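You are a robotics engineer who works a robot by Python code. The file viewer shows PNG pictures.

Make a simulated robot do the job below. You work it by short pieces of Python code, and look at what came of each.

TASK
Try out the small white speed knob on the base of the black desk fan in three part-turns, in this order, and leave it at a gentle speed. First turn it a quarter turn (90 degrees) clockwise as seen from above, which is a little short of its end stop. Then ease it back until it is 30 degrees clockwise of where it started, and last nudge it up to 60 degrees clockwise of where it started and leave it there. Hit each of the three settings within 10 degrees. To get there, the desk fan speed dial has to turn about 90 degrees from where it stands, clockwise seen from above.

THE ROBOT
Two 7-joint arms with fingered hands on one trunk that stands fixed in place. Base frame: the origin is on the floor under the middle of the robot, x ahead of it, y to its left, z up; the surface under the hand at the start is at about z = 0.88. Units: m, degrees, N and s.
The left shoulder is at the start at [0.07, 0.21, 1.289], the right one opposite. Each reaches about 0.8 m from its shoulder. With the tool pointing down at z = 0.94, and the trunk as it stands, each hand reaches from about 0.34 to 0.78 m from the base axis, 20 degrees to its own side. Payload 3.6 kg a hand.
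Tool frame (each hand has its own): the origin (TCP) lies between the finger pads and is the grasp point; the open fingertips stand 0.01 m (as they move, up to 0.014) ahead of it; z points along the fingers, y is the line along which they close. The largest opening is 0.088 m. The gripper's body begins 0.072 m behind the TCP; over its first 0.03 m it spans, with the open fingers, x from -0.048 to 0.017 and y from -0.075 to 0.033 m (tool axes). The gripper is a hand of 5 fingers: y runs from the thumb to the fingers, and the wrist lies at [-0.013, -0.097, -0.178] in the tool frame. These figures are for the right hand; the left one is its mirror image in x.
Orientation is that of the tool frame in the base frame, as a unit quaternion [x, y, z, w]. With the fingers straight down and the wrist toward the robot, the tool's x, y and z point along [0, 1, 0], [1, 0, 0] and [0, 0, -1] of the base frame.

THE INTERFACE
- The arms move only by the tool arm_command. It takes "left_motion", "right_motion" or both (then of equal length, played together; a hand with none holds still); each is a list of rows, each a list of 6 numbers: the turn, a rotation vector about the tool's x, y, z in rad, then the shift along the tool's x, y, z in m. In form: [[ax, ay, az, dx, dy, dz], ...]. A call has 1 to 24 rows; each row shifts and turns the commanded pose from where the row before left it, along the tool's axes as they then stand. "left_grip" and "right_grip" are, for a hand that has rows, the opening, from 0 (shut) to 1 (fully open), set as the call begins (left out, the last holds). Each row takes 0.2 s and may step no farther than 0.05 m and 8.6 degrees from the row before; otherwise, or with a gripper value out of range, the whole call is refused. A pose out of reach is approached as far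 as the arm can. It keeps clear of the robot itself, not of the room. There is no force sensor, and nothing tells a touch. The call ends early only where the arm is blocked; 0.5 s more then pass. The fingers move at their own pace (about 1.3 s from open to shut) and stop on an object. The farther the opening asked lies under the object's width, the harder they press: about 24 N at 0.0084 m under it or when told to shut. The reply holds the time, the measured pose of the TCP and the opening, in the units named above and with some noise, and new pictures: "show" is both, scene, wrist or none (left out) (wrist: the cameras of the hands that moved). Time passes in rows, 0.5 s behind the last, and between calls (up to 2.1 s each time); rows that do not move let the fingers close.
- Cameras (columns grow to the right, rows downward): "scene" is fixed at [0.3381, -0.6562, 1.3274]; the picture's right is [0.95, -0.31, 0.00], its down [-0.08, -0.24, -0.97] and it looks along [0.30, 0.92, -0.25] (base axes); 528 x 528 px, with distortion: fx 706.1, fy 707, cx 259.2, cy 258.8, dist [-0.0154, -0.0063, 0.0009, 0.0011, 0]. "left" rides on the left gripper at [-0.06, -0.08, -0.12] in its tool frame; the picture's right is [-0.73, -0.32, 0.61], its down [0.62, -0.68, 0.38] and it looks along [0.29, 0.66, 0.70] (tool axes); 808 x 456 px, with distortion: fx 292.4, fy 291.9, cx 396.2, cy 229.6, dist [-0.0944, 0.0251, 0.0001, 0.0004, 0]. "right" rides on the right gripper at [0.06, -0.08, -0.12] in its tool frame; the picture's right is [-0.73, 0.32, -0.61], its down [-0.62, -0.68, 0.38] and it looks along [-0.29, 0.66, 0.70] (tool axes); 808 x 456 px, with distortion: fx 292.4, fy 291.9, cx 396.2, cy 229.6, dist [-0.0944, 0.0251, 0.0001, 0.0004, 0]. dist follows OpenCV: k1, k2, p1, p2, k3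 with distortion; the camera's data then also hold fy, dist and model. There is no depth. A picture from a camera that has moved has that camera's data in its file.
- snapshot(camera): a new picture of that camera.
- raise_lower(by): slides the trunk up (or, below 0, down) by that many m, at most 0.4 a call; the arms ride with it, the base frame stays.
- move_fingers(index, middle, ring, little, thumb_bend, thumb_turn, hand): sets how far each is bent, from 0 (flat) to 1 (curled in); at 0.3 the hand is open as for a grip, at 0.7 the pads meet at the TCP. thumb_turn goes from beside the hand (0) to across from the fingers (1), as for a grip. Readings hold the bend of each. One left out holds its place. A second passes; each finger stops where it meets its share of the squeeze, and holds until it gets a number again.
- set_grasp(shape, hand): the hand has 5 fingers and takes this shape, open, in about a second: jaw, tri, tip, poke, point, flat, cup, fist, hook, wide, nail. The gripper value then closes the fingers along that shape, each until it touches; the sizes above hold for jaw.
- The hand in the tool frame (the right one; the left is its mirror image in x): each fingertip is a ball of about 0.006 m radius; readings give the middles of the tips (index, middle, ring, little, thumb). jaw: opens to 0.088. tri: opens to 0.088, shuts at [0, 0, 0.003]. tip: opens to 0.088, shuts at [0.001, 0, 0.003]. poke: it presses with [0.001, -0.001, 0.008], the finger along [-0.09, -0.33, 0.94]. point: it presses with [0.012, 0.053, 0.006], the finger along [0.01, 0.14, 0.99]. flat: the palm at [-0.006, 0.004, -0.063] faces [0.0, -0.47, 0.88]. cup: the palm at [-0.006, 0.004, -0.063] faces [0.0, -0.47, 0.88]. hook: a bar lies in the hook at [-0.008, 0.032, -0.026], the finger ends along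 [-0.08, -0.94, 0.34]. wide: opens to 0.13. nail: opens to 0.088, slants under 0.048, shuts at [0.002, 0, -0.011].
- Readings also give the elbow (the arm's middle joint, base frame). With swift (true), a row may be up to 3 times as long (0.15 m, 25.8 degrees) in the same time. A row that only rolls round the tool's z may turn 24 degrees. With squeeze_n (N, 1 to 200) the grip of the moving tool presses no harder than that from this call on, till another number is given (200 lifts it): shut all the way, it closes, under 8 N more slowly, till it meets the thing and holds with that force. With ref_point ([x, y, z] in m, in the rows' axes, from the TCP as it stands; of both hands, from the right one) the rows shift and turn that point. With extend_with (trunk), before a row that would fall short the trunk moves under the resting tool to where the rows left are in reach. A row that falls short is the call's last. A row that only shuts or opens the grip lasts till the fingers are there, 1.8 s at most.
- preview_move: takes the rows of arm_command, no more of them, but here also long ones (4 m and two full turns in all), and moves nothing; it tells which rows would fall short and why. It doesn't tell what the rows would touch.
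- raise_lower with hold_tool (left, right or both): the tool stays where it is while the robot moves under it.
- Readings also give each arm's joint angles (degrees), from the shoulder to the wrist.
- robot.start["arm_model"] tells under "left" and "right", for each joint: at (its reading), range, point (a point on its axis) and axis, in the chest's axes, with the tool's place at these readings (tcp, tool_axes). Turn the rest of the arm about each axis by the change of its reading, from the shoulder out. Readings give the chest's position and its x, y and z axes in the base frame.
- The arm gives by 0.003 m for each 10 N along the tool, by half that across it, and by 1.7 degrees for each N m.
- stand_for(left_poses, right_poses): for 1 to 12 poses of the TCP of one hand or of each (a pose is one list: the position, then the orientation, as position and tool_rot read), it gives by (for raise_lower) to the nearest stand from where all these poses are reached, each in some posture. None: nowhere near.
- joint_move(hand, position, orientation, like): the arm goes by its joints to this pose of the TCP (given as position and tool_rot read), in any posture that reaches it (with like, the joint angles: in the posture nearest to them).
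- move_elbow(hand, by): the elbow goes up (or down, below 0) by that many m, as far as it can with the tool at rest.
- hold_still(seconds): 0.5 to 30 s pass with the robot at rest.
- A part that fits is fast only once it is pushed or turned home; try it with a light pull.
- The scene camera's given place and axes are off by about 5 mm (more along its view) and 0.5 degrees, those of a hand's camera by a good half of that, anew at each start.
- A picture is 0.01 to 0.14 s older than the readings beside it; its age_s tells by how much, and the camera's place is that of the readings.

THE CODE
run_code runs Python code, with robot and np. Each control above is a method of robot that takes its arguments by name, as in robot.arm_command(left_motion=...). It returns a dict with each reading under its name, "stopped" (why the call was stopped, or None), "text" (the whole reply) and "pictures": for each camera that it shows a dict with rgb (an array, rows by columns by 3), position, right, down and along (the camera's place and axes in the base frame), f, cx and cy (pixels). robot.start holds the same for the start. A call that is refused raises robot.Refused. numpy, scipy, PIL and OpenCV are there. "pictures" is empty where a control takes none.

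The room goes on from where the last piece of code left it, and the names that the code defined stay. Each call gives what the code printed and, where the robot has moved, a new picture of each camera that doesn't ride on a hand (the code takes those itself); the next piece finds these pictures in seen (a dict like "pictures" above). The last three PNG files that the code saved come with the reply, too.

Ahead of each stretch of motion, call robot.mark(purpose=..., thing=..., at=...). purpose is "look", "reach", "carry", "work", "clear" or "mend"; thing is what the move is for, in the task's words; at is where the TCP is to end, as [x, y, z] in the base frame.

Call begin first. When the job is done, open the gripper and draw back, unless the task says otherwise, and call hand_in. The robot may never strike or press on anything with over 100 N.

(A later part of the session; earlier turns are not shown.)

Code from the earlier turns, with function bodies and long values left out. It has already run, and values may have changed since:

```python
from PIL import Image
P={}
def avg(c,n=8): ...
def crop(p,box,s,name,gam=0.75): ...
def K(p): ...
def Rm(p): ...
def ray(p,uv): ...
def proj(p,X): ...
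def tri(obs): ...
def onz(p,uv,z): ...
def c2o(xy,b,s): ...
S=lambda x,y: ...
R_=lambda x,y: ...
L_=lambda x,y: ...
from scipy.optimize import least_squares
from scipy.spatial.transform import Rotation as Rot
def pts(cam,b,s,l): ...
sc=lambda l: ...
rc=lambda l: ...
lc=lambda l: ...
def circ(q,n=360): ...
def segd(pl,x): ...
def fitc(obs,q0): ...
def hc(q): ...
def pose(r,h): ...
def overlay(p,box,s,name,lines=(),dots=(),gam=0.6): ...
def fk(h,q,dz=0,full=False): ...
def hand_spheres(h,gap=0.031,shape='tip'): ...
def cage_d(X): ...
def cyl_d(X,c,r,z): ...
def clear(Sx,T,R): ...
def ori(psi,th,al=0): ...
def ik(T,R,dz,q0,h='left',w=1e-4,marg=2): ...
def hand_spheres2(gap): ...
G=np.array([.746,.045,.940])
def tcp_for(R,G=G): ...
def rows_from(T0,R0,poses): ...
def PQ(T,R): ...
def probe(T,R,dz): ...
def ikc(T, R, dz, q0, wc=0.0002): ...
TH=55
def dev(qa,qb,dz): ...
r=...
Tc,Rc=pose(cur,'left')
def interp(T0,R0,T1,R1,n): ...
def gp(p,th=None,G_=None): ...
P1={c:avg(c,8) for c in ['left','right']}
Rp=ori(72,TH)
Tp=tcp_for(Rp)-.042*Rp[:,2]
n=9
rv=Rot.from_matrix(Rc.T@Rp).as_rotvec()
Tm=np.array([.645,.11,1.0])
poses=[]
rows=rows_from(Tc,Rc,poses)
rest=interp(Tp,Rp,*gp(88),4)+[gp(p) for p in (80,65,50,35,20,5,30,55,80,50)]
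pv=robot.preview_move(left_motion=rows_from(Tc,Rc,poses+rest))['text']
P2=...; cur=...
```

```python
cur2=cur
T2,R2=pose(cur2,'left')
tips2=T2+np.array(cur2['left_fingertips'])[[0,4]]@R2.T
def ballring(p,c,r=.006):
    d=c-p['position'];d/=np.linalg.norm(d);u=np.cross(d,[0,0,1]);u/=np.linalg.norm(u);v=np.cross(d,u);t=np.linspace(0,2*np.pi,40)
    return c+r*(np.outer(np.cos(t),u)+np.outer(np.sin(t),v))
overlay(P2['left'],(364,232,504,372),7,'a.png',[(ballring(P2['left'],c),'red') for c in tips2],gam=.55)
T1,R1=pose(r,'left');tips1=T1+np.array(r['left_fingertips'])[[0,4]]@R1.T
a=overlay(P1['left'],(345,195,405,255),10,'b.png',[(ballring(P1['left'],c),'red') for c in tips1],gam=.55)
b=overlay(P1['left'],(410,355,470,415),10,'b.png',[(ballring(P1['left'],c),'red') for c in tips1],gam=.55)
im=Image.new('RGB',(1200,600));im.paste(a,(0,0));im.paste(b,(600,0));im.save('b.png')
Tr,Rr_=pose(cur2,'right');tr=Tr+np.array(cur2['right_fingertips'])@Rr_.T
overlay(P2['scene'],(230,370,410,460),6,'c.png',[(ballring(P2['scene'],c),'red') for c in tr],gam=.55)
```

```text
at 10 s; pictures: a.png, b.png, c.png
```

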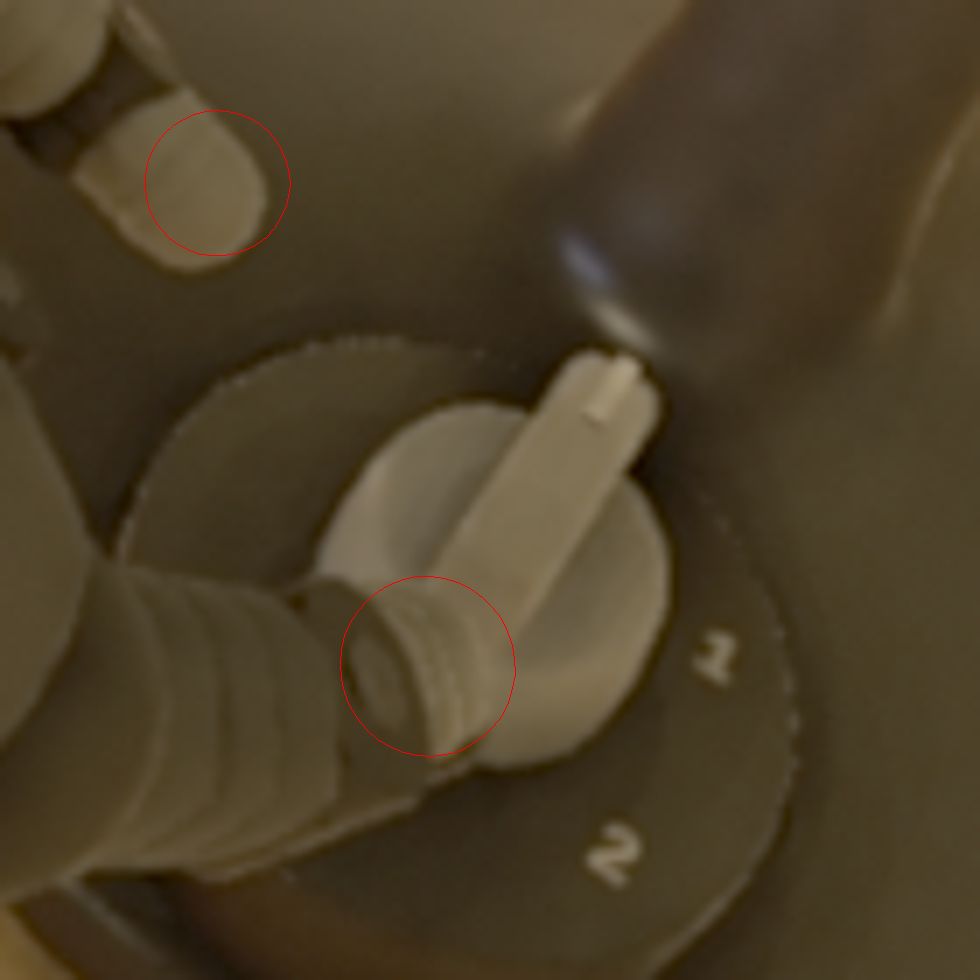

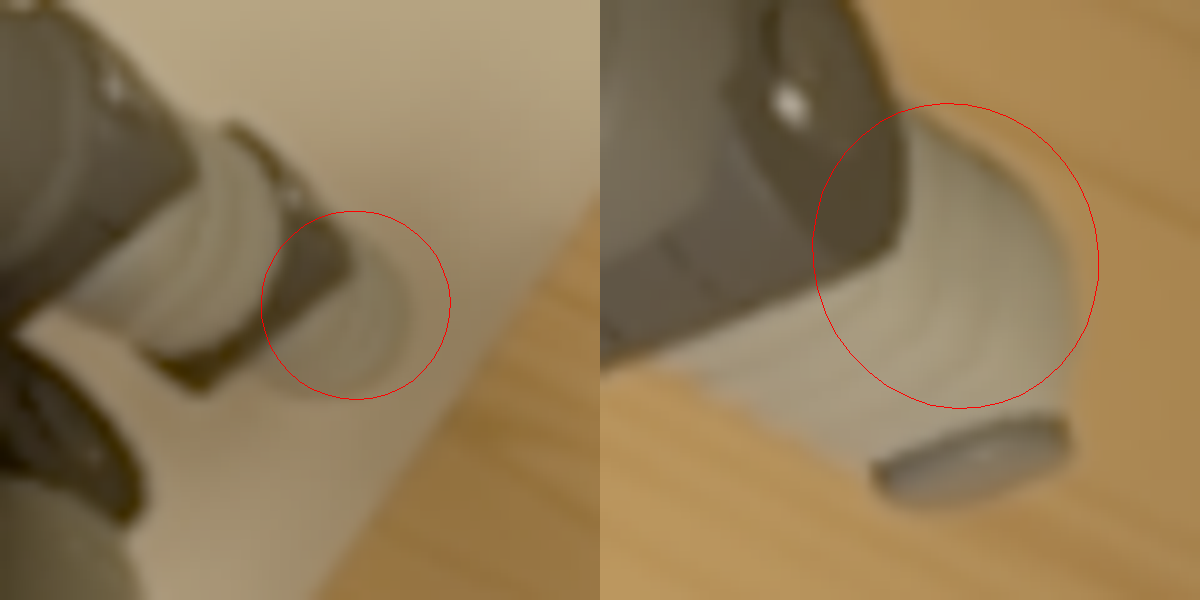

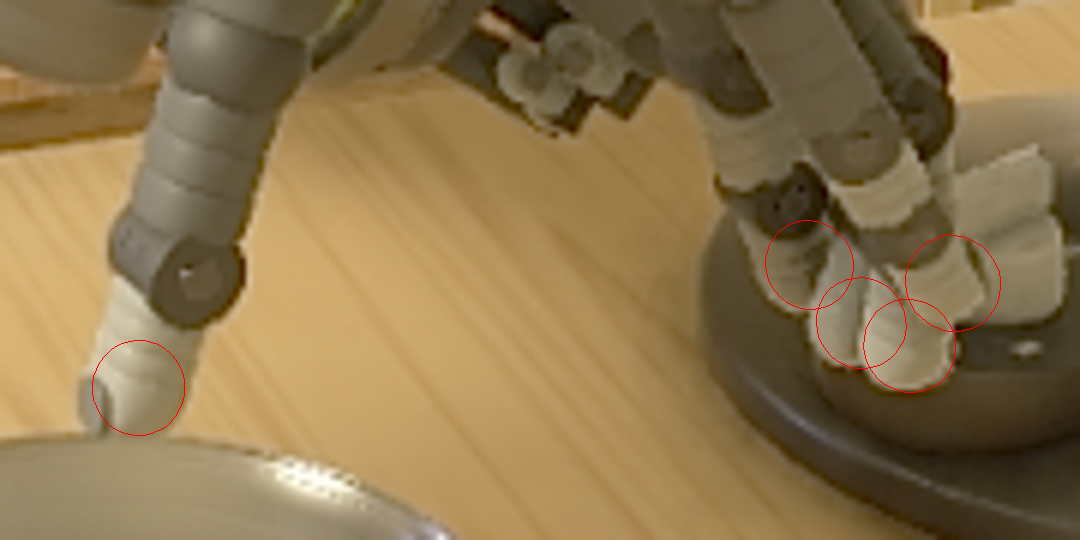

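```python
def adj(p,e):
    # e: rotation (camera axes) and shift (camera axes)
    R=Rm(p);q=dict(p);q['position']=p['position']+R.T@e[3:6]
    R2_=Rot.from_rotvec(e[:3]).as_matrix().T@R;q['right'],q['down'],q['along']=R2_;return q
V={'S':(P['scene'],2,(340,360),8),'R0':(P['right'],1,(180,95),12),'L0':(P['left'],0,(475,110),12),'R1':(P1['right'],1,(195,15),12),'L1':(P1['left'],0,(498,262),12),'L2':(P2['left'],0,(364,232),7)}
O={'L2':dict(d1=[(716,657)],d2=[(615,853)],tl=[(540,405),(440,555)],tr=[(628,470),(515,630)],tf=[(600,358),(645,385)],bt=[(400,434),(480,405),(640,492),(668,570)],bb=[(520,767),(590,733),(322,560)],pl=[(130,530),(230,378),(370,340),(785,640),(795,760),(745,870),(670,945)]),
'L1':dict(d2=[(675,675)],d0=[(350,308)],tnl=[(585,485)],tnr=[(666,490)],tr=[(610,365)],tl=[(540,385)],tf=[(520,245)],bl=[(455,350),(520,535)],bb=[(284,480),(320,570),(400,640),(500,671),(565,652)],bt=[(385,420),(430,495),(520,560),(410,325)],pl=[(110,380),(130,500),(220,655),(345,765),(560,840),(735,775),(750,700)]),
'R1':dict(d1=[(775,585)],d2=[(687,730)],tnl=[(465,375)],tnr=[(555,415)],tl=[(520,290)],tf=[(590,220)],br=[(545,480),(620,390)],bb=[(330,480),(365,560),(470,630),(570,657),(655,637)],bt=[(400,297),(460,285),(660,378),(703,460),(400,420),(560,520),(650,520)],pl=[(150,305),(260,258),(350,715),(850,715)]),
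'S':dict(d2=[(488,543)],d1=[(602,492)],d0=[(548,414)],tnl=[(358,330)],tnr=[(396,347)],tfr=[(523,297)],br=[(400,401),(515,357)],bb=[(332,460),(370,497),(440,513),(510,497),(538,465)],bt=[(350,400),(420,422),(500,405)],pl=[(240,512),(330,556),(480,575),(662,500),(240,402)]),
'R0':dict(d2=[(562,643)],d1=[(636,500)],tnl=[(375,428)],tnr=[(440,445)],bb=[(290,500),(360,570),(450,597),(530,570)],bt=[(330,335),(400,316),(560,410)],pl=[(250,282),(285,668),(700,603)]),
'L0':dict(d2=[(654,390)],bb=[(420,552),(480,577),(570,535),(608,470)])}
names='x y z0 z1 z2 rb0 rb1 l w phi rt a0 a1 a2 rp'.split()
k0=np.array([.746,.045,.919,.932,.944,.0165,.0155,.0145,.0045,np.radians(20),.026,np.radians(20),np.radians(-40),np.radians(-100),.035])
def curves(k,phi=None):
    x,y,z0,z1,z2,rb0,rb1,l,w,ph,rt,a0,a1,a2,rp=k
    if phi is not None: ph=phi
    t=np.linspace(0,2*np.pi,73);ci=lambda r,z:np.c_[x+r*np.cos(t),y+r*np.sin(t),z+0*t]
    u=np.array([np.cos(ph),np.sin(ph),0]);v=np.array([-np.sin(ph),np.cos(ph),0]);c=lambda a,b,z:np.array([x,y,z])+a*l*u+b*w*v
    dg=lambda a:np.array([[x+rt*np.cos(a),y+rt*np.sin(a),z0]])
    A=np.array
    return dict(bb=ci(rb0,z0),bt=ci(rb1,z1),pl=ci(rp,z0),d0=dg(a0),d1=dg(a1),d2=dg(a2),tl=A([c(-1,1,z2),c(1,1,z2)]),tr=A([c(-1,-1,z2),c(1,-1,z2)]),tf=A([c(1,1,z2),c(1,-1,z2)]),tn=A([c(-1,1,z2),c(-1,-1,z2)]),bl=A([c(-1,1,z1),c(1,1,z1)]),br=A([c(-1,-1,z1),c(1,-1,z1)]),tnl=A([c(-1,1,z2)]),tnr=A([c(-1,-1,z2)]),tfr=A([c(1,-1,z2)]),tfl=A([c(1,1,z2)]))
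def sd(pl,x):
    a=pl[:-1];d=pl[1:]-a;t=np.clip(((x-a)*d).sum(1)/((d*d).sum(1)+1e-12),0,1);D=a+t[:,None]*d-x;i=np.argmin((D*D).sum(1))
    return np.linalg.norm(D[i])*np.sign(d[i,0]*D[i,1]-d[i,1]*D[i,0])
vk=list(V)
def cams(z): return {n:adj(adj(V[n][0],z[15+6*V[n][1]:21+6*V[n][1]]),np.r_[z[33+6*i:39+6*i]]) for i,n in enumerate(vk)}
def res(z):
    C=curves(z[:15]);cs=cams(z);out=[]
    for n in vk:
        for key,l in O[n].items():
            pp=proj(cs[n],C[key])
            for xy in l:
                uv=np.array(c2o(xy,V[n][2],V[n][3]))
                if len(pp)==1: out+=list((pp[0]-uv)/.5)
                else: out.append(sd(pp,uv)/.6)
    L2=adj(P2['left'],z[15:21]);L1=adj(P1['left'],z[15:21]);Sc=adj(P2['scene'],z[27:33])
    out+=list((proj(L2,tips2[0])[0]-c2o((193,197),(364,232),7))/1.0)+list((proj(L2,tips2[1])[0]-c2o((404,678),(364,232),7))/1.5)
    out+=list((proj(L1,tips1[0])[0]-c2o((320,312),(345,195),10))/1.5)+list((proj(L1,tips1[1])[0]-c2o((327,278),(410,355),10))/2)
    out+=list((proj(Sc,tr[2])[0]-c2o((910,346),(230,370),6))/1.5)+list((proj(Sc,tr[4])[0]-c2o((137,392),(230,370),6))/1.5)
    pr_=np.r_[[np.radians(.25)]*3,[.002]*3]
    out+=list(z[15:21]/pr_)+list(z[21:27]/pr_)+list(z[27:33]/(pr_*1.8))+list(z[33:]/np.tile(np.r_[[np.radians(.08)]*3,[.0005]*3],len(vk)))
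    return np.array(out)
z0=np.r_[k0,np.zeros(18+6*len(vk))]
sol=least_squares(res,z0,x_scale=np.r_[[.001]*9,.02,.001,.02,.02,.02,.001,[.002]*(len(z0)-15)],loss='soft_l1',f_scale=1.5,max_nfev=40)
Z=sol.x;cov=np.linalg.inv(sol.jac.T@sol.jac);sg=np.sqrt(np.diag(cov))
for n,v,s_ in zip(names,Z,sg): print(n,round(np.degrees(v),1) if n in('phi','a0','a1','a2') else round(v,4),round(np.degrees(s_),1) if n in('phi','a0','a1','a2') else round(s_,4))
print(Z[15:33].reshape(3,6),np.sqrt(np.mean(sol.fun**2)))
cs=cams(Z);C=curves(Z[:15])
def show(p,box,s,name,C,gam=.55,extra=[]): return overlay(p,box,s,name,[(C[k],'red') for k in C if len(C[k])>1]+extra,[(C[k],'cyan') for k in('d0','d1','d2')],gam)
show(cs['L2'],(364,232,504,372),7,'a.png',C);show(cs['L1'],(498,262,578,342),12,'b.png',C);show(cs['S'],(340,360,460,480),8,'c.png',C)
```

```text
x 0.7484 0.0011
y 0.0476 0.0007
z0 0.9157 0.0013
z1 0.9309 0.0013
z2 0.9413 0.0012
rb0 0.016 0.0002
rb1 0.0149 0.0002
l 0.0149 0.0003
w 0.0042 0.0002
phi 19.3 0.9
rt 0.0263 0.0002
a0 20.0 1.4
a1 -38.9 0.8
a2 -100.0 0.7
rp 0.0349 0.0002
[[ 0.0041 -0.0001 -0.0002  0.0016 -0.0002  0.001 ]
 [ 0.0003 -0.0027 -0.0005  0.0002  0.0003 -0.0033]
 [-0.003   0.0041  0.0055 -0.0012 -0.002   0.0001]] 0.8328318988148916
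at 10 s; pictures: a.png, b.png, c.png
```

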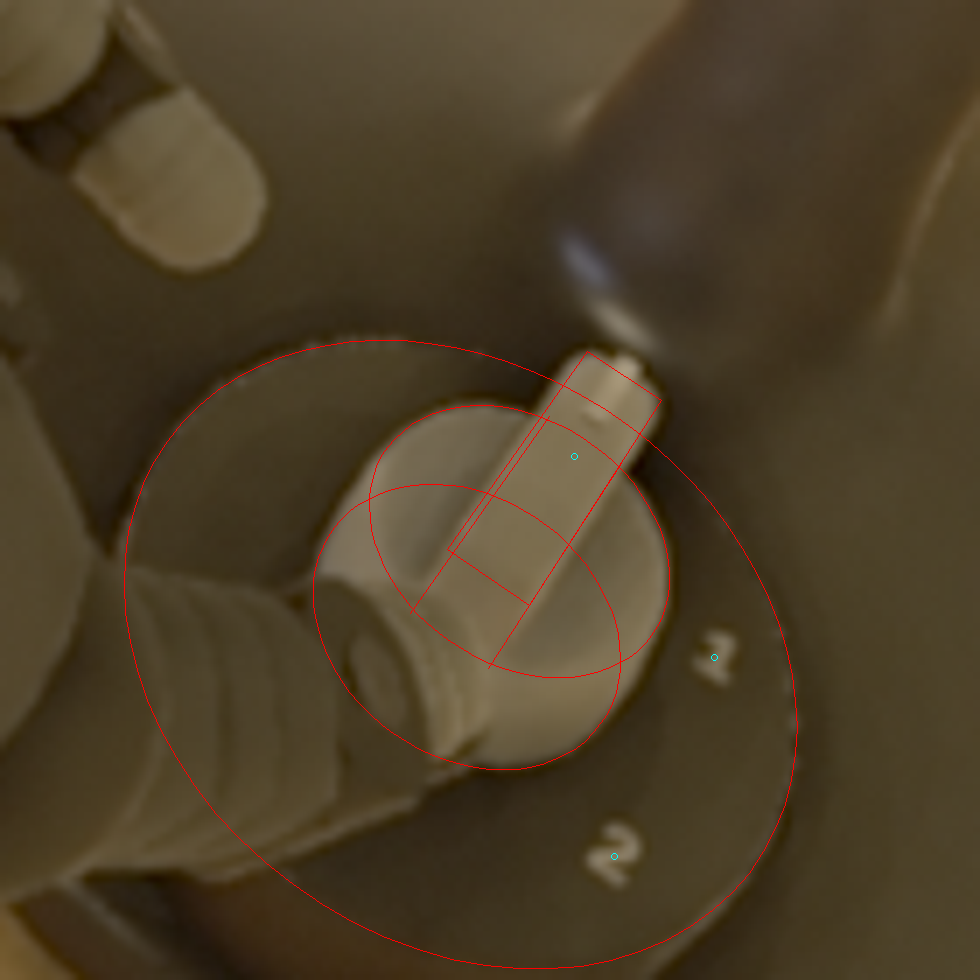

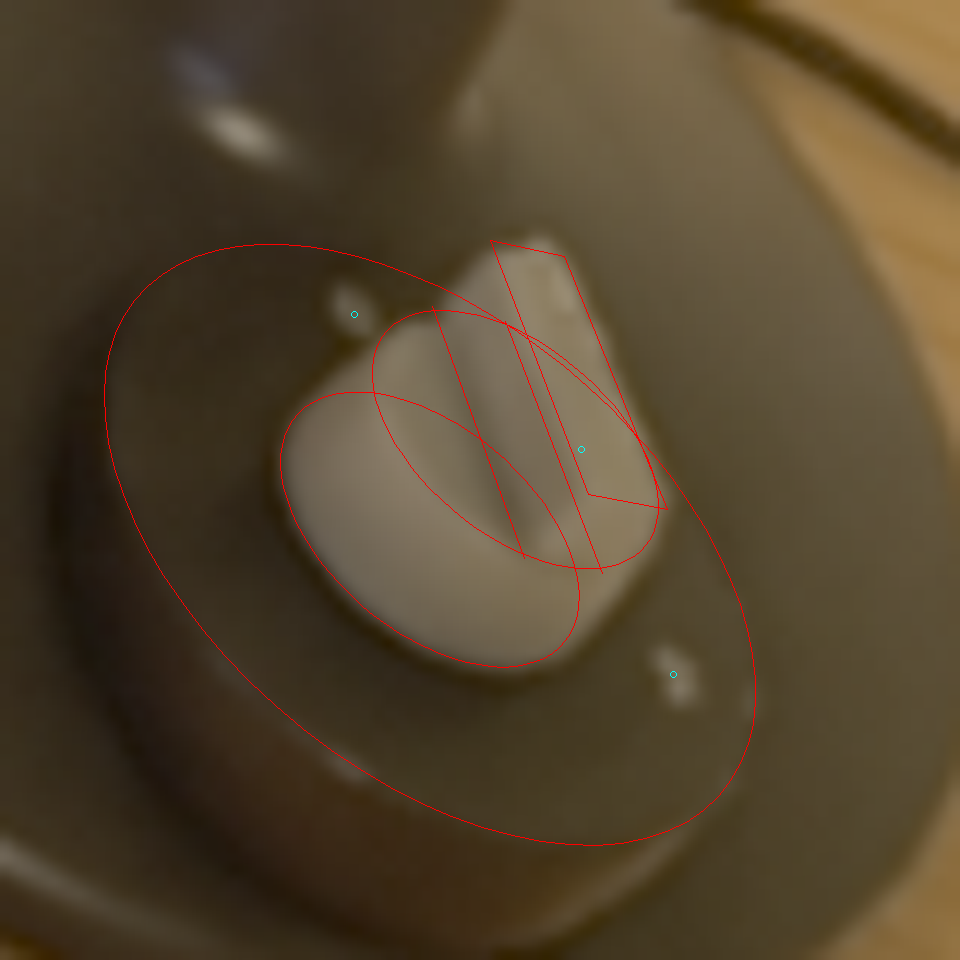

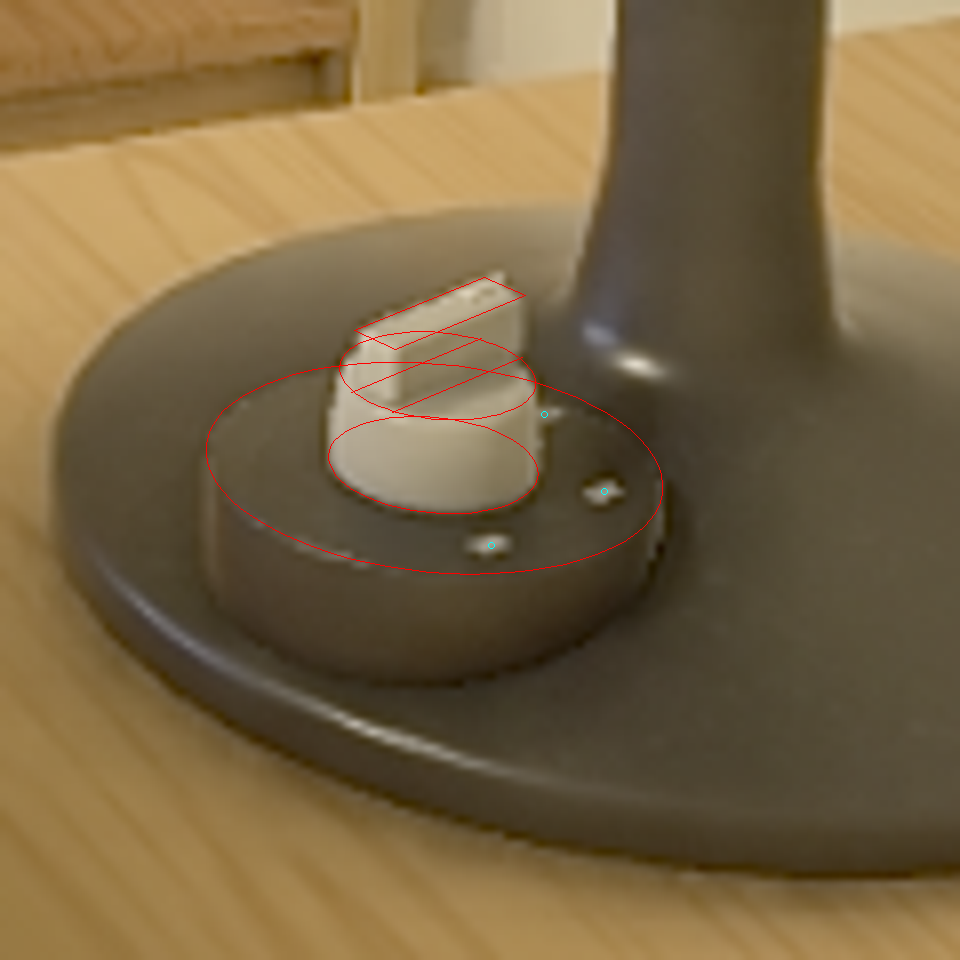

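```python
KX=Z[:15].copy();AX=KX[:2].copy()
KN=np.array([*AX,.93])
def gp(p,th=55,z=.927):
    R=ori(p,th);return np.array([*AX,z])-R@np.array([0,0,.003]),R
def clear(Sx,T,R):
    X=T+Sx[:,:3]@R.T;r=Sx[:,3]
    return dict(cage=(cage_d(X)-r).min(),stem=(cyl_d(X,[.811,.07],.024,1.1)-r).min(),tin=(cyl_d(X,[.532,-.031],.08,.922)-r).min(),base=(cyl_d(X,[.809,.07],.105,.903)-r).min(),plat=(cyl_d(X,KN[:2],.035,.916)-r).min())
Sb=hand_spheres2(.031)
for th in (55,58):
    for p in (88,45,-2): print(th,p,{k:round(float(v),3) for k,v in clear(Sb,*gp(p,th)).items()})
Tc,Rc=pose(cur,'left')
for th in (55,58):
  for p0 in (84,87,90,93):
    poses=interp(Tc,Rc,*gp(p0,th),4)+[gp(p0-a,th) for a in (8,16,30,45,60,75,82,90,60,30,60)]
    print(th,p0,robot.preview_move(left_motion=rows_from(Tc,Rc,poses))['text'].split('\n')[0])
Sc=adj(P2['scene'],Z[27:33]);Sx=hand_spheres2(.031)
overlay(Sc,(270,330,400,420),8,'a.png',[(ballring(Sc,T2+R2@s_[:3],s_[3]),'red') for s_ in Sx[-9:]]+[(ballring(Sc,T2+R2@np.array(s_),.006),'cyan') for s_ in cur['left_fingertips']],gam=.55)
```

```text
55 88 {'cage': 0.05, 'stem': 0.03, 'tin': 0.032, 'base': 0.005, 'plat': -0.002}
55 45 {'cage': 0.04, 'stem': 0.016, 'tin': 0.053, 'base': 0.005, 'plat': -0.002}
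55 -2 {'cage': 0.024, 'stem': 0.001, 'tin': 0.124, 'base': 0.005, 'plat': -0.002}
58 88 {'cage': 0.053, 'stem': 0.03, 'tin': 0.026, 'base': 0.003, 'plat': -0.004}
58 45 {'cage': 0.043, 'stem': 0.017, 'tin': 0.047, 'base': 0.002, 'plat': -0.004}
58 -2 {'cage': 0.026, 'stem': 0.0, 'tin': 0.124, 'base': 0.002, 'plat': -0.004}
55 84 every row is in reach
55 87 every row is in reach
55 90 every row is in reach
55 93 every row is in reach
58 84 left hand would fall short: row 12 (row 12: the arm is stretched; short by 0.001 m and 4.0 degrees; another posture of the arm reaches the last pose; with extend_with the robot looks for a place from which the rows are in reach)
58 87 every row is in reach
58 90 left hand would fall short: row 2 (row 2: joint 6, 7 at its end (1 is at the shoulder); short by 0.005 m and 2.0 degrees; another posture of the arm reaches the last pose; with extend_with the robot looks for a place from which the rows are in reach)
58 93 left hand would fall short: row 2, 3, 4 (row 2: joint 6, 7 at its end (1 is at the shoulder); short by 0.01 m and 5.0 degrees; another posture of the arm reaches the last pose; with extend_with the robot looks for a place from which the rows are in reach)
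at 10 s; pictures: scene, a.png
```

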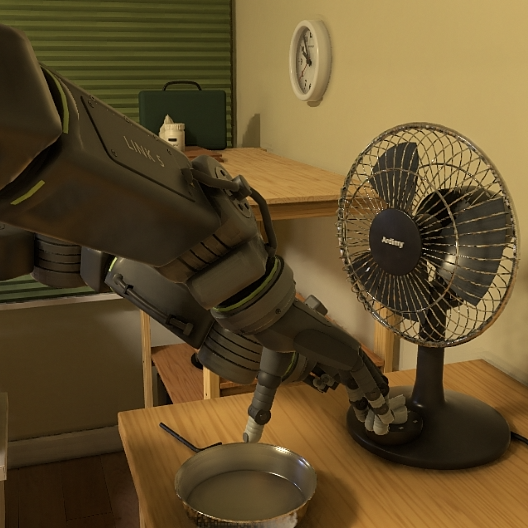

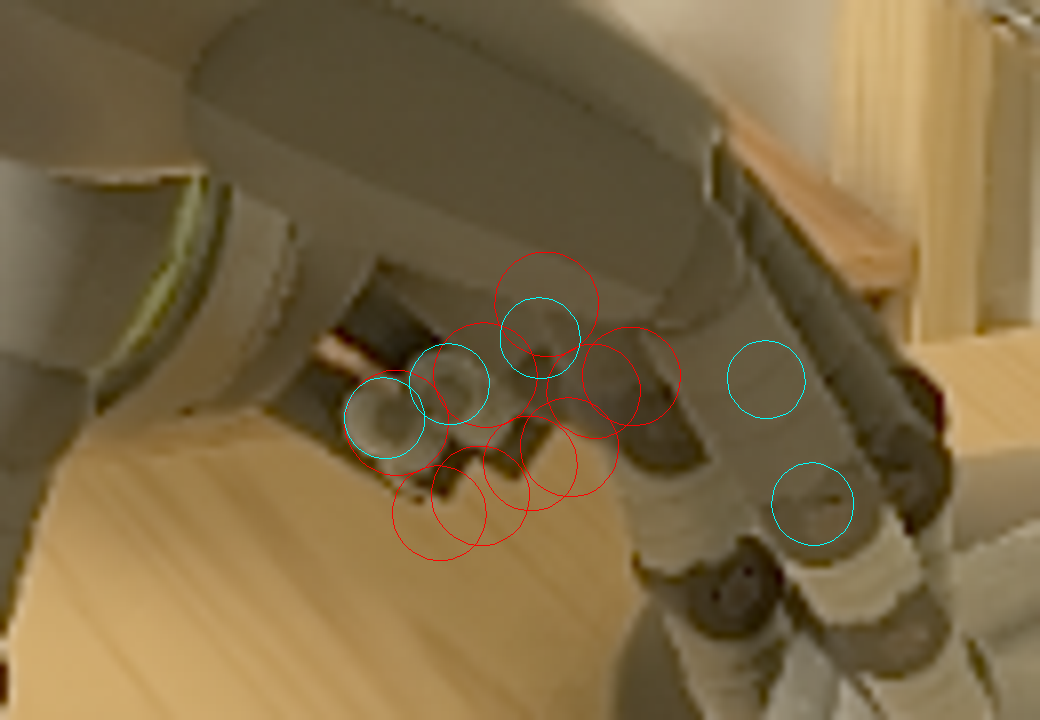

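```python
cs=cams(Z)
edges=[(cs['S'],c2o(x,(320,100),3)) for x in [(293,780),(370,780),(290,830),(370,840),(284,865),(372,875)]]
edges+=[(cs['L2'],c2o(x,(364,232),7)) for x in [(680,20),(610,85),(950,130),(905,260)]]+[(cs['L2'],x) for x in [(478,203),(523,215)]]
edges+=[(cs['R1'],c2o(x,(195,15),12)) for x in [(565,10),(950,60)]]+[(cs['L1'],c2o(x,(498,262),12)) for x in [(500,20),(135,20)]]
def rayax(p,uv,c):
    o,d=ray(p,uv);n=np.array([d[1],-d[0]])/np.hypot(d[0],d[1]);s=((c-o[:2])@d[:2])/(d[:2]@d[:2]);return (c-o[:2])@n,o[2]+s*d[2]
for p,uv in edges: print(np.round(rayax(p,uv,np.array([.811,.07])),4),end=' ')
print()
L2=adj(P2['left'],Z[15:21])
def intool(p,uv,T,R,x):
    o,d=ray(p,uv);o=R.T@(o-T);d=R.T@d;return o+d*(x-o[0])/d[0]
for uv in [(379,247),(357,218),(345,212),(362,210)]: print(uv,intool(L2,uv,T2,R2,-.004),intool(L2,uv,T2,R2,-.010))
t=np.linspace(0,2*np.pi,40)
ex=[(np.c_[.811+.018*np.cos(t),.07+.018*np.sin(t),z+0*t],'red') for z in (.93,.95,.97)]
Sx=hand_spheres('left',.031)
ex+=[(ballring(L2,T2+R2@np.array(c),r_),'cyan') for c,r_ in [((-.008,.03,-.024),.008),((-.01,.022,-.052),.008)]]
overlay(L2,(280,160,560,340),4,'a.png',ex,gam=.55)
```

```text
[0.0165 0.9737] [-0.0152  0.9769] [0.0166 0.9506] [-0.0169  0.9496] [0.0183 0.9341] [-0.0187  0.9336] [0.0164 0.9451] [0.0201 0.9323] [-0.0153  0.9504] [-0.0193  0.9323] [0.0161 0.9773] [-0.0153  0.9859] [0.0204 0.9285] [-0.0145  0.945 ] [-0.0192  0.936 ] [0.0112 0.9077] 
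(379, 247) [-0.004   0.02   -0.0136] [-0.01    0.0095 -0.0247]
(357, 218) [-0.004   0.0364 -0.0247] [-0.01    0.0242 -0.0346]
(345, 212) [-0.004   0.0353 -0.0339] [-0.01    0.0232 -0.0429]
(362, 210) [-0.004   0.0489 -0.0163] [-0.01    0.0354 -0.0271]
at 10 s; pictures: a.png
```

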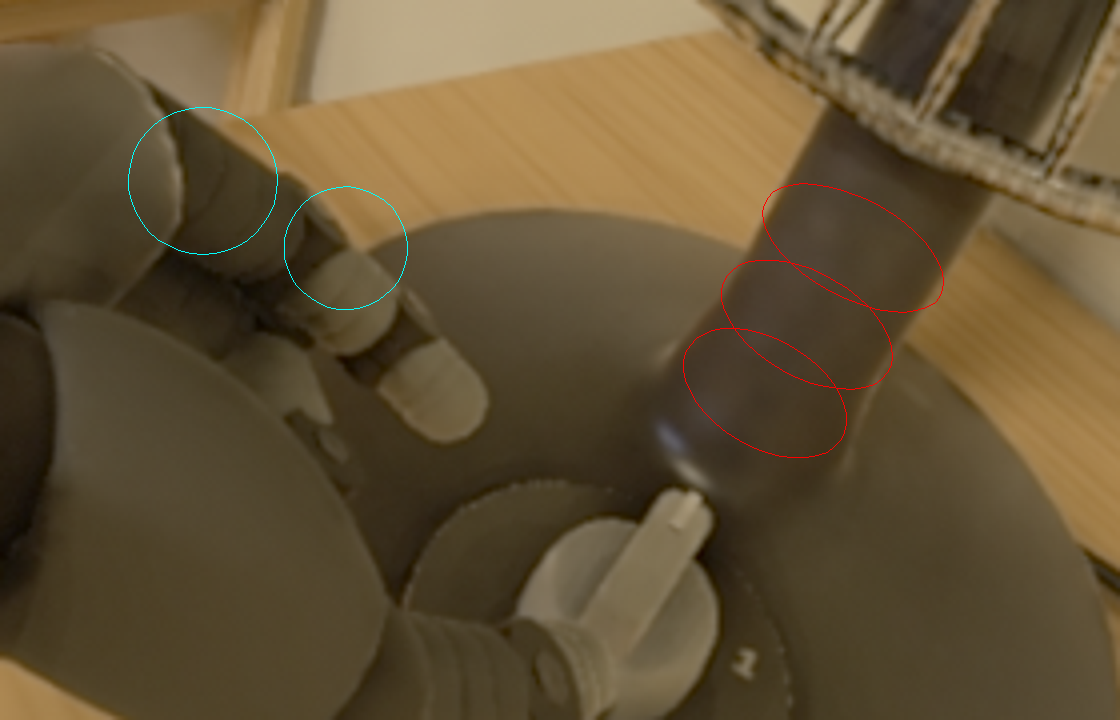

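```python
# commanded pose so far (the rows continue from it)
Tcmd,Rcmd=Tp.copy(),Rp.copy()
print('cmd vs measured',(Tc-Tcmd).round(4),np.degrees(Rot.from_matrix(Rcmd.T@Rc).as_rotvec()).round(2))
PSI0=89
Tg,Rg=gp(PSI0,55,.927)
rv=Rot.from_matrix(Rc.T@Rg).as_rotvec();poses=[]
for t in np.linspace(0,1,7)[1:]:
    s=.4*t+.6*(1-(1-t)**2)
    poses.append((Tc+(Tg-Tc)*s+np.array([0,0,.004*np.sin(np.pi*s)]),Rc@Rot.from_rotvec(rv*t).as_matrix()))
for T,R in poses:
    X=T+np.array([[0,.027,.003],[0,-.027,.003]])@R.T
    print((cyl_d(X,AX,.016,.9415)-.006).round(4),end=' ')
rows=rows_from(Tc,Rc,poses)
pv=robot.preview_move(left_motion=rows)['text'];print(pv)
def look(tag,n=6,half=65,s=7,phi=None):
    p=adj(avg('left',n),Z[15:21]);u=proj(p,[*AX,.93])[0].astype(int);box=(u[0]-half,u[1]-half,u[0]+half,u[1]+half)
    crop(p,box,s,tag+'.png',.55);show(p,box,s,tag+'o.png',curves(KX,phi));return p,box
if 'every row' in pv:
    robot.mark(purpose='reach',thing='speed knob of the desk fan',at=Tg.tolist())
    cur=robot.arm_command(left_motion=rows,left_grip=0.48);print(cur['text'])
    Tc,Rc=pose(cur,'left');print('err',(Tc-Tg).round(4),np.degrees(Rot.from_matrix(Rg.T@Rc).as_rotvec()).round(2))
    print(Tc+np.array(cur['left_fingertips'])[[0,4]]@Rc.T)
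    p3,box3=look('a');print(box3)
    crop(avg('scene',4),(320,340,440,460),8,'s2.png',.7)
```

```text
cmd vs measured [ 0.001  -0.0012  0.0007] [ 0.08 -0.16  0.01]
[0.02   0.0221] [0.013  0.0136] [0.0081 0.0076] [0.0064 0.0054] [0.0055 0.0048] [0.005 0.005] every row is in reach
left fingertips at the last pose, as now bent (base frame): [[0.748, 0.07, 0.927], [0.709, 0.046, 0.946], [0.695, 0.044, 0.939], [0.685, 0.042, 0.935], [0.747, 0.025, 0.928]]
time_s: 12.2
left_position: [0.7452, 0.0488, 0.9281]
left_tool_rot: [0.006, 0.888, -0.005, 0.459]
left_opening: 0.0406
left_shape: tip
left_bend: [0.51, 0.93, 0.95, 0.96, 0.52, 1.0]
left_fingertips: [[-0.0001, 0.0273, 0.0032], [0.0073, -0.0036, -0.0389], [0.0207, -0.0048, -0.0462], [0.03, -0.0071, -0.0518], [0.0, -0.0287, 0.0029]]
left_joint angles: [80.1, -9.8, -100.3, 33.2, 27.8, -80.0, 166.6]
left_elbow: [0.362, 0.1257, 1.0874]
right_position: [0.5386, -0.1818, 1.0589]
right_tool_rot: [0.708, 0.707, 0.0, -0.001]
right_opening: 0.0878
right_shape: jaw
right_bend: [0.3, 0.3, 0.3, 0.3, 0.3, 0.97]
right_fingertips: [[0.005, 0.0489, 0.0013], [-0.0089, 0.0498, 0.0034], [-0.0231, 0.0495, -0.0004], [-0.0361, 0.0481, -0.0159], [0.0001, -0.0498, 0.001]]
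right_joint angles: [-36.4, 142.0, 39.1, 112.5, 87.2, -47.8, 69.7]
right_elbow: [0.2381, -0.3834, 1.3312]
left joints allow a turn about the tool's z of: [170.0, -20.0]
trunk travel left (down, up): [-0.679, 0.261]
chest position: [0.0045, -0.0012, 1.1435]
chest axes: [[1.0, 0.0, -0.0033], [0.0, 1.0, 0.001], [0.0033, -0.001, 1.0]]
err [-0.0007  0.0011 -0.0006] [ 0.01  0.33 -0.23]
[[0.7483 0.076  0.9262]
 [0.7471 0.0201 0.9265]]
(np.int64(340), np.int64(219), np.int64(470), np.int64(349))
at 12 s; pictures: scene, a.png, ao.png, s2.png
```

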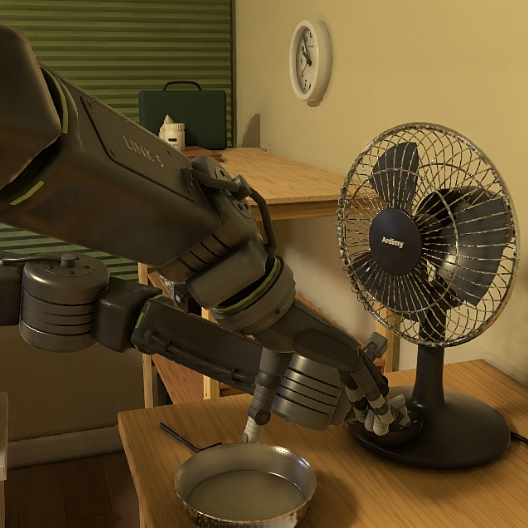

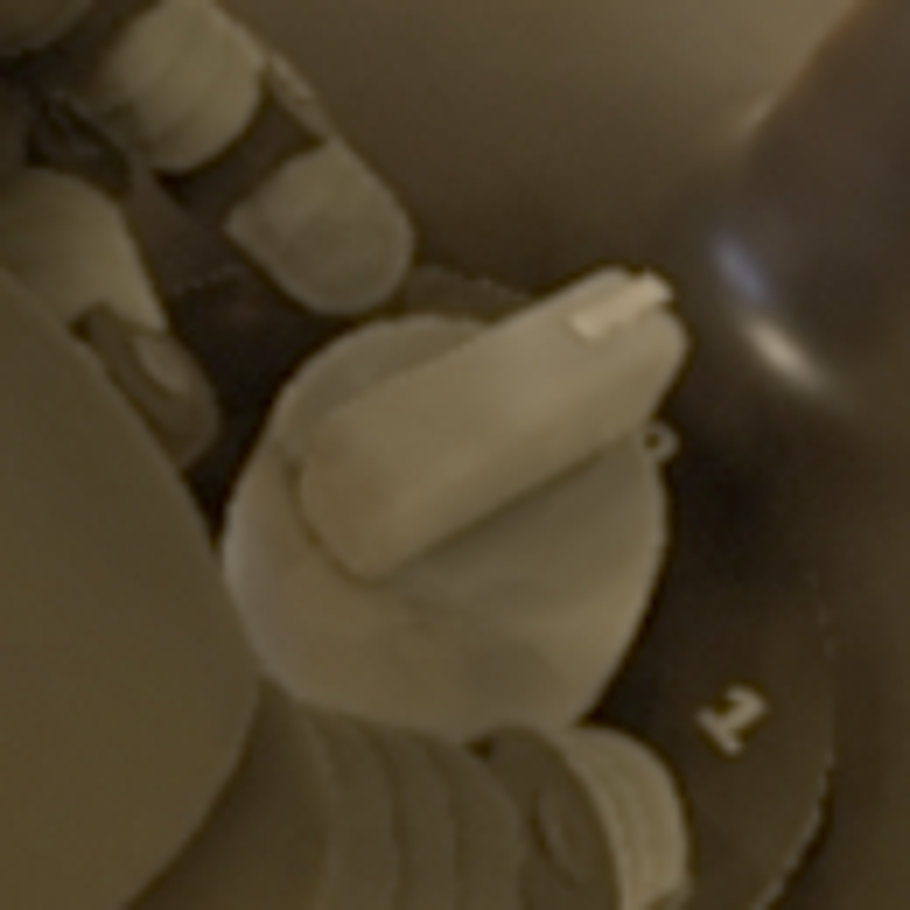

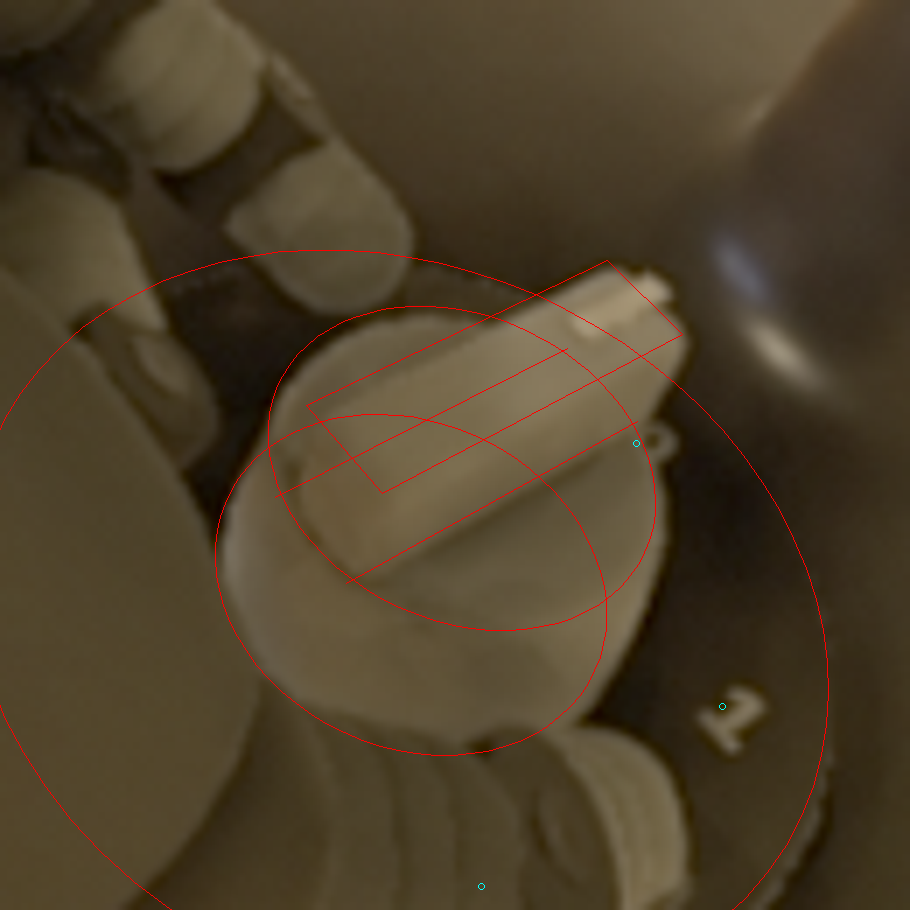

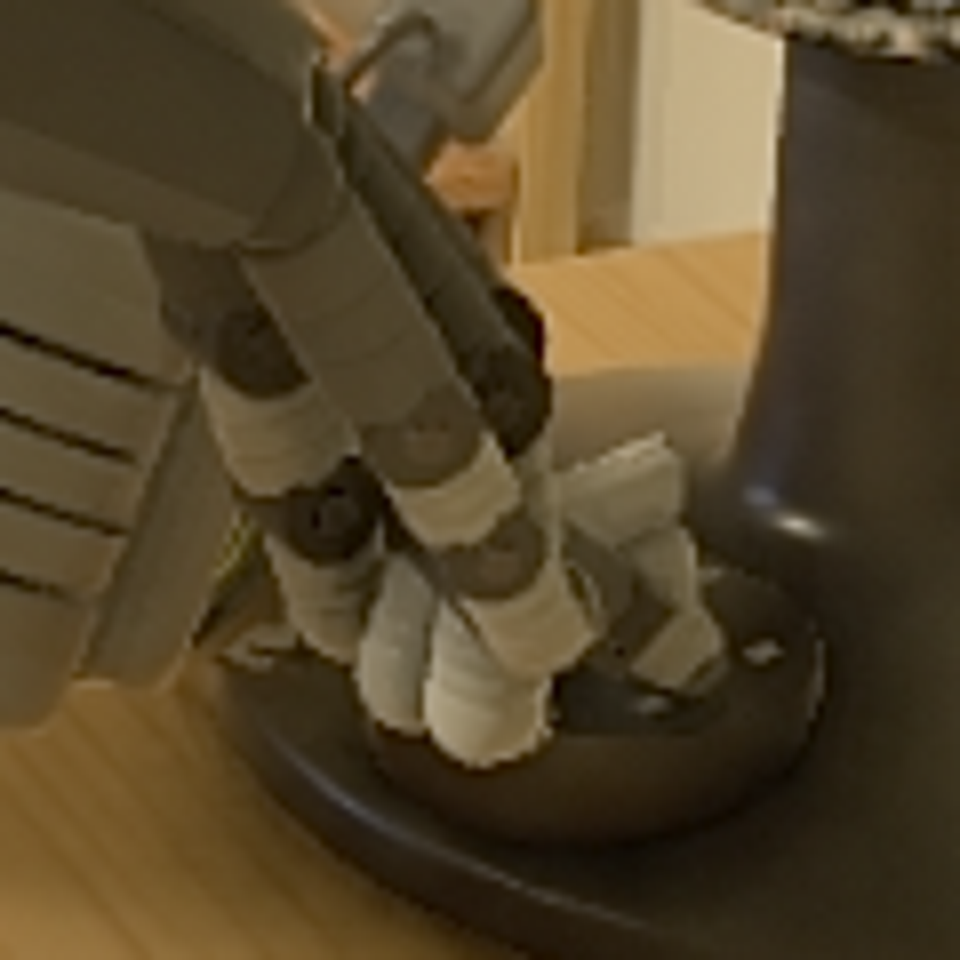

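```python
Sc=cams(Z)['S']
print('thumb in scene crop',(proj(Sc,Tc+Rc@np.array(cur['left_fingertips'][4]))[0]+.5-[320,340])*8)
Tcmd,Rcmd=Tg.copy(),Rg.copy()
robot.mark(purpose='reach',thing='speed knob of the desk fan',at=Tg.tolist())
cur=robot.arm_command(left_motion=[[0,0,0,0,0,0]],left_grip=0.0,squeeze_n=16);print(cur['text'])
Tc,Rc=pose(cur,'left');print('err',(Tc-Tg).round(4),np.degrees(Rot.from_matrix(Rg.T@Rc).as_rotvec()).round(2))
print(Tc+np.array(cur['left_fingertips'])[[0,4]]@Rc.T)
p4,box4=look('a');print(box4)
crop(avg('scene',4),(320,340,440,460),8,'s2.png',.7)
```

```text
thumb in scene crop [679.2934 641.7612]
time_s: 13.8
left_position: [0.7448, 0.0488, 0.9302]
left_tool_rot: [0.006, 0.888, -0.005, 0.459]
left_opening: 0.0247
left_shape: tip
left_bend: [0.59, 0.98, 0.98, 1.0, 0.59, 1.0]
left_fingertips: [[-0.0004, 0.0168, 0.003], [0.0069, -0.0021, -0.0461], [0.0209, -0.006, -0.0512], [0.0303, -0.0067, -0.0554], [-0.0003, -0.0188, 0.0017]]
left_joint angles: [80.2, -9.5, -100.2, 33.9, 27.8, -80.3, 166.8]
left_elbow: [0.3632, 0.1306, 1.0851]
right_position: [0.5385, -0.1819, 1.0589]
right_tool_rot: [0.708, 0.707, 0.0, -0.001]
right_opening: 0.0878
right_shape: jaw
right_bend: [0.3, 0.3, 0.3, 0.3, 0.3, 0.97]
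right_fingertips: [[0.005, 0.0489, 0.0013], [-0.0089, 0.0498, 0.0034], [-0.0231, 0.0495, -0.0004], [-0.0361, 0.0481, -0.0159], [0.0001, -0.0498, 0.001]]
right_joint angles: [-36.4, 142.1, 39.1, 112.5, 87.2, -47.8, 69.7]
right_elbow: [0.2376, -0.3829, 1.3314]
left joints allow a turn about the tool's z of: [170.0, -20.0]
trunk travel left (down, up): [-0.679, 0.261]
chest position: [0.0039, -0.0015, 1.143]
chest axes: [[1.0, 0.0, -0.0032], [0.0, 1.0, 0.0012], [0.0032, -0.0012, 1.0]]
err [-0.0011  0.0011  0.0015] [ 0.01  0.33 -0.23]
[[0.7477 0.0656 0.9287]
 [0.7461 0.03   0.9295]]
(np.int64(343), np.int64(219), np.int64(473), np.int64(349))
at 14 s; pictures: scene, a.png, ao.png, s2.png
```

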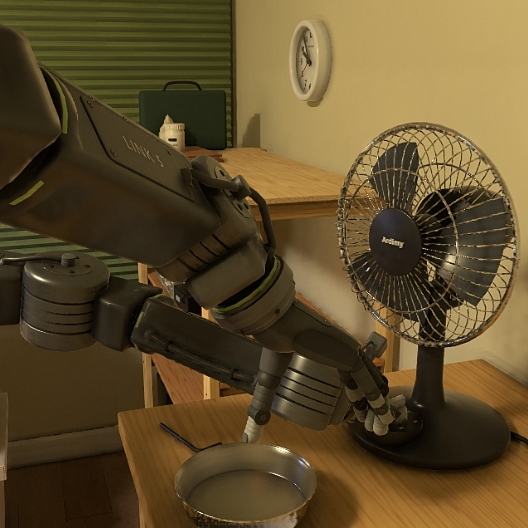

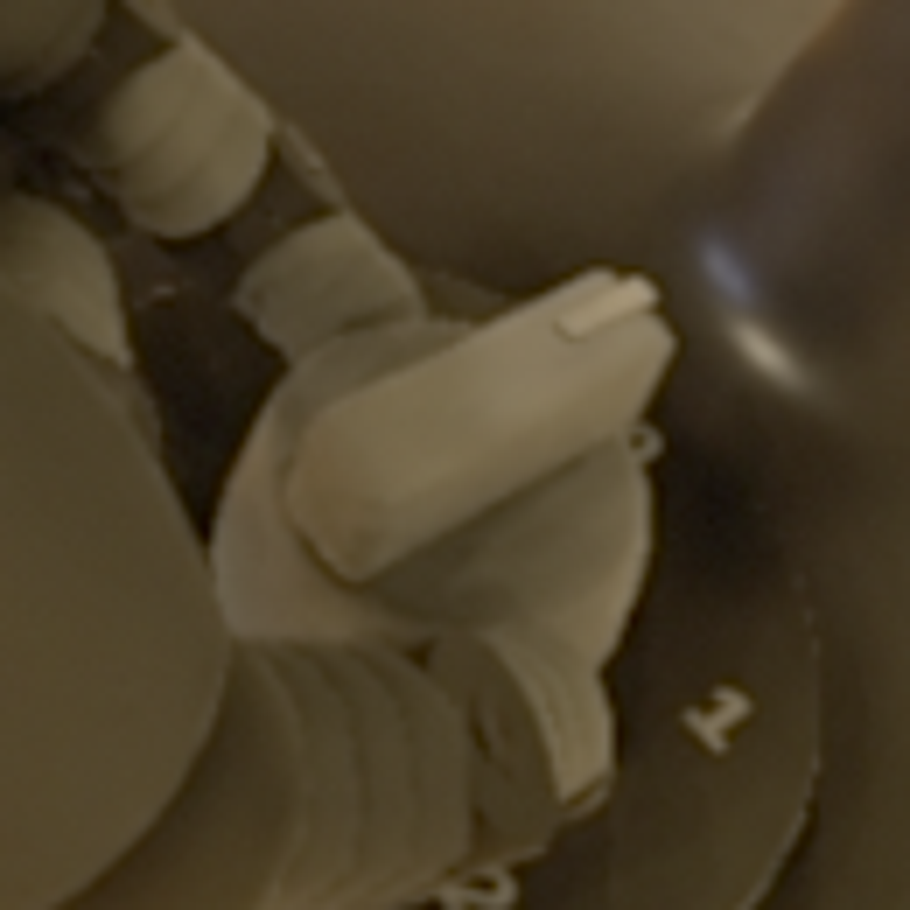

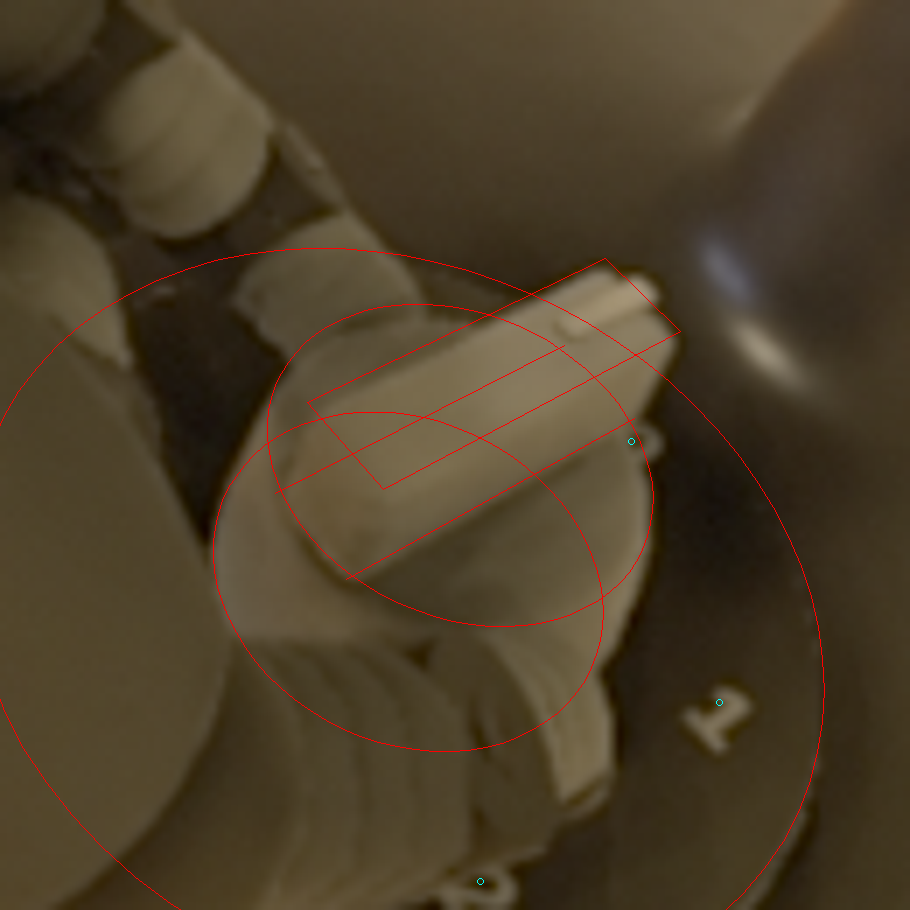

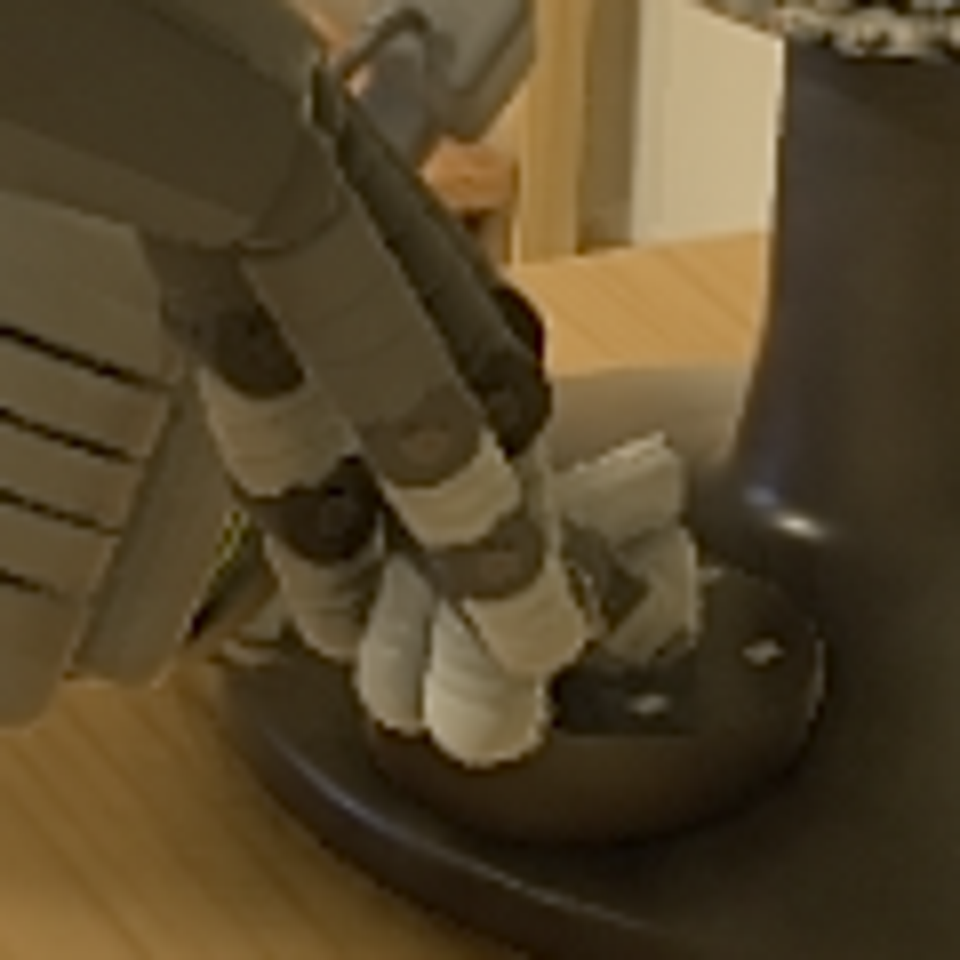

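```python
print(p3['position'],p4['position'],p4['position']-p3['position'])
rs=[robot.snapshot(camera='left') for i in range(12)]
print(rs[0].keys())
print(np.array([x['pictures']['left']['position'] for x in rs]).std(0))
if 'left_position' in rs[0]:
    print(np.mean([x['left_position'] for x in rs],0),np.std([x['left_position'] for x in rs],0),[x['left_opening'] for x in rs],rs[-1]['left_fingertips'])
tp=Tc+np.array(cur['left_fingertips'])[[0,4]]@Rc.T
show(p4,box4,7,'a.png',curves(KX),extra=[(ballring(p4,c,.0055),'yellow') for c in tp])
sc4=adj(avg('scene',10),Z[27:33])
show(sc4,(370,380,430,440),16,'b.png',curves(KX),gam=.7,extra=[(ballring(sc4,c,.0055),'yellow') for c in tp])
crop(sc4,(370,380,430,440),16,'c.png',.7)
```

```text
[ 0.6828 -0.0304  1.0469] [ 0.6812 -0.0305  1.0466] [-0.0016 -0.0001 -0.0003]
dict_keys(['stopped', 'text', 'taken', 'pictures'])
[0. 0. 0.]
at 14 s; pictures: a.png, b.png, c.png
```

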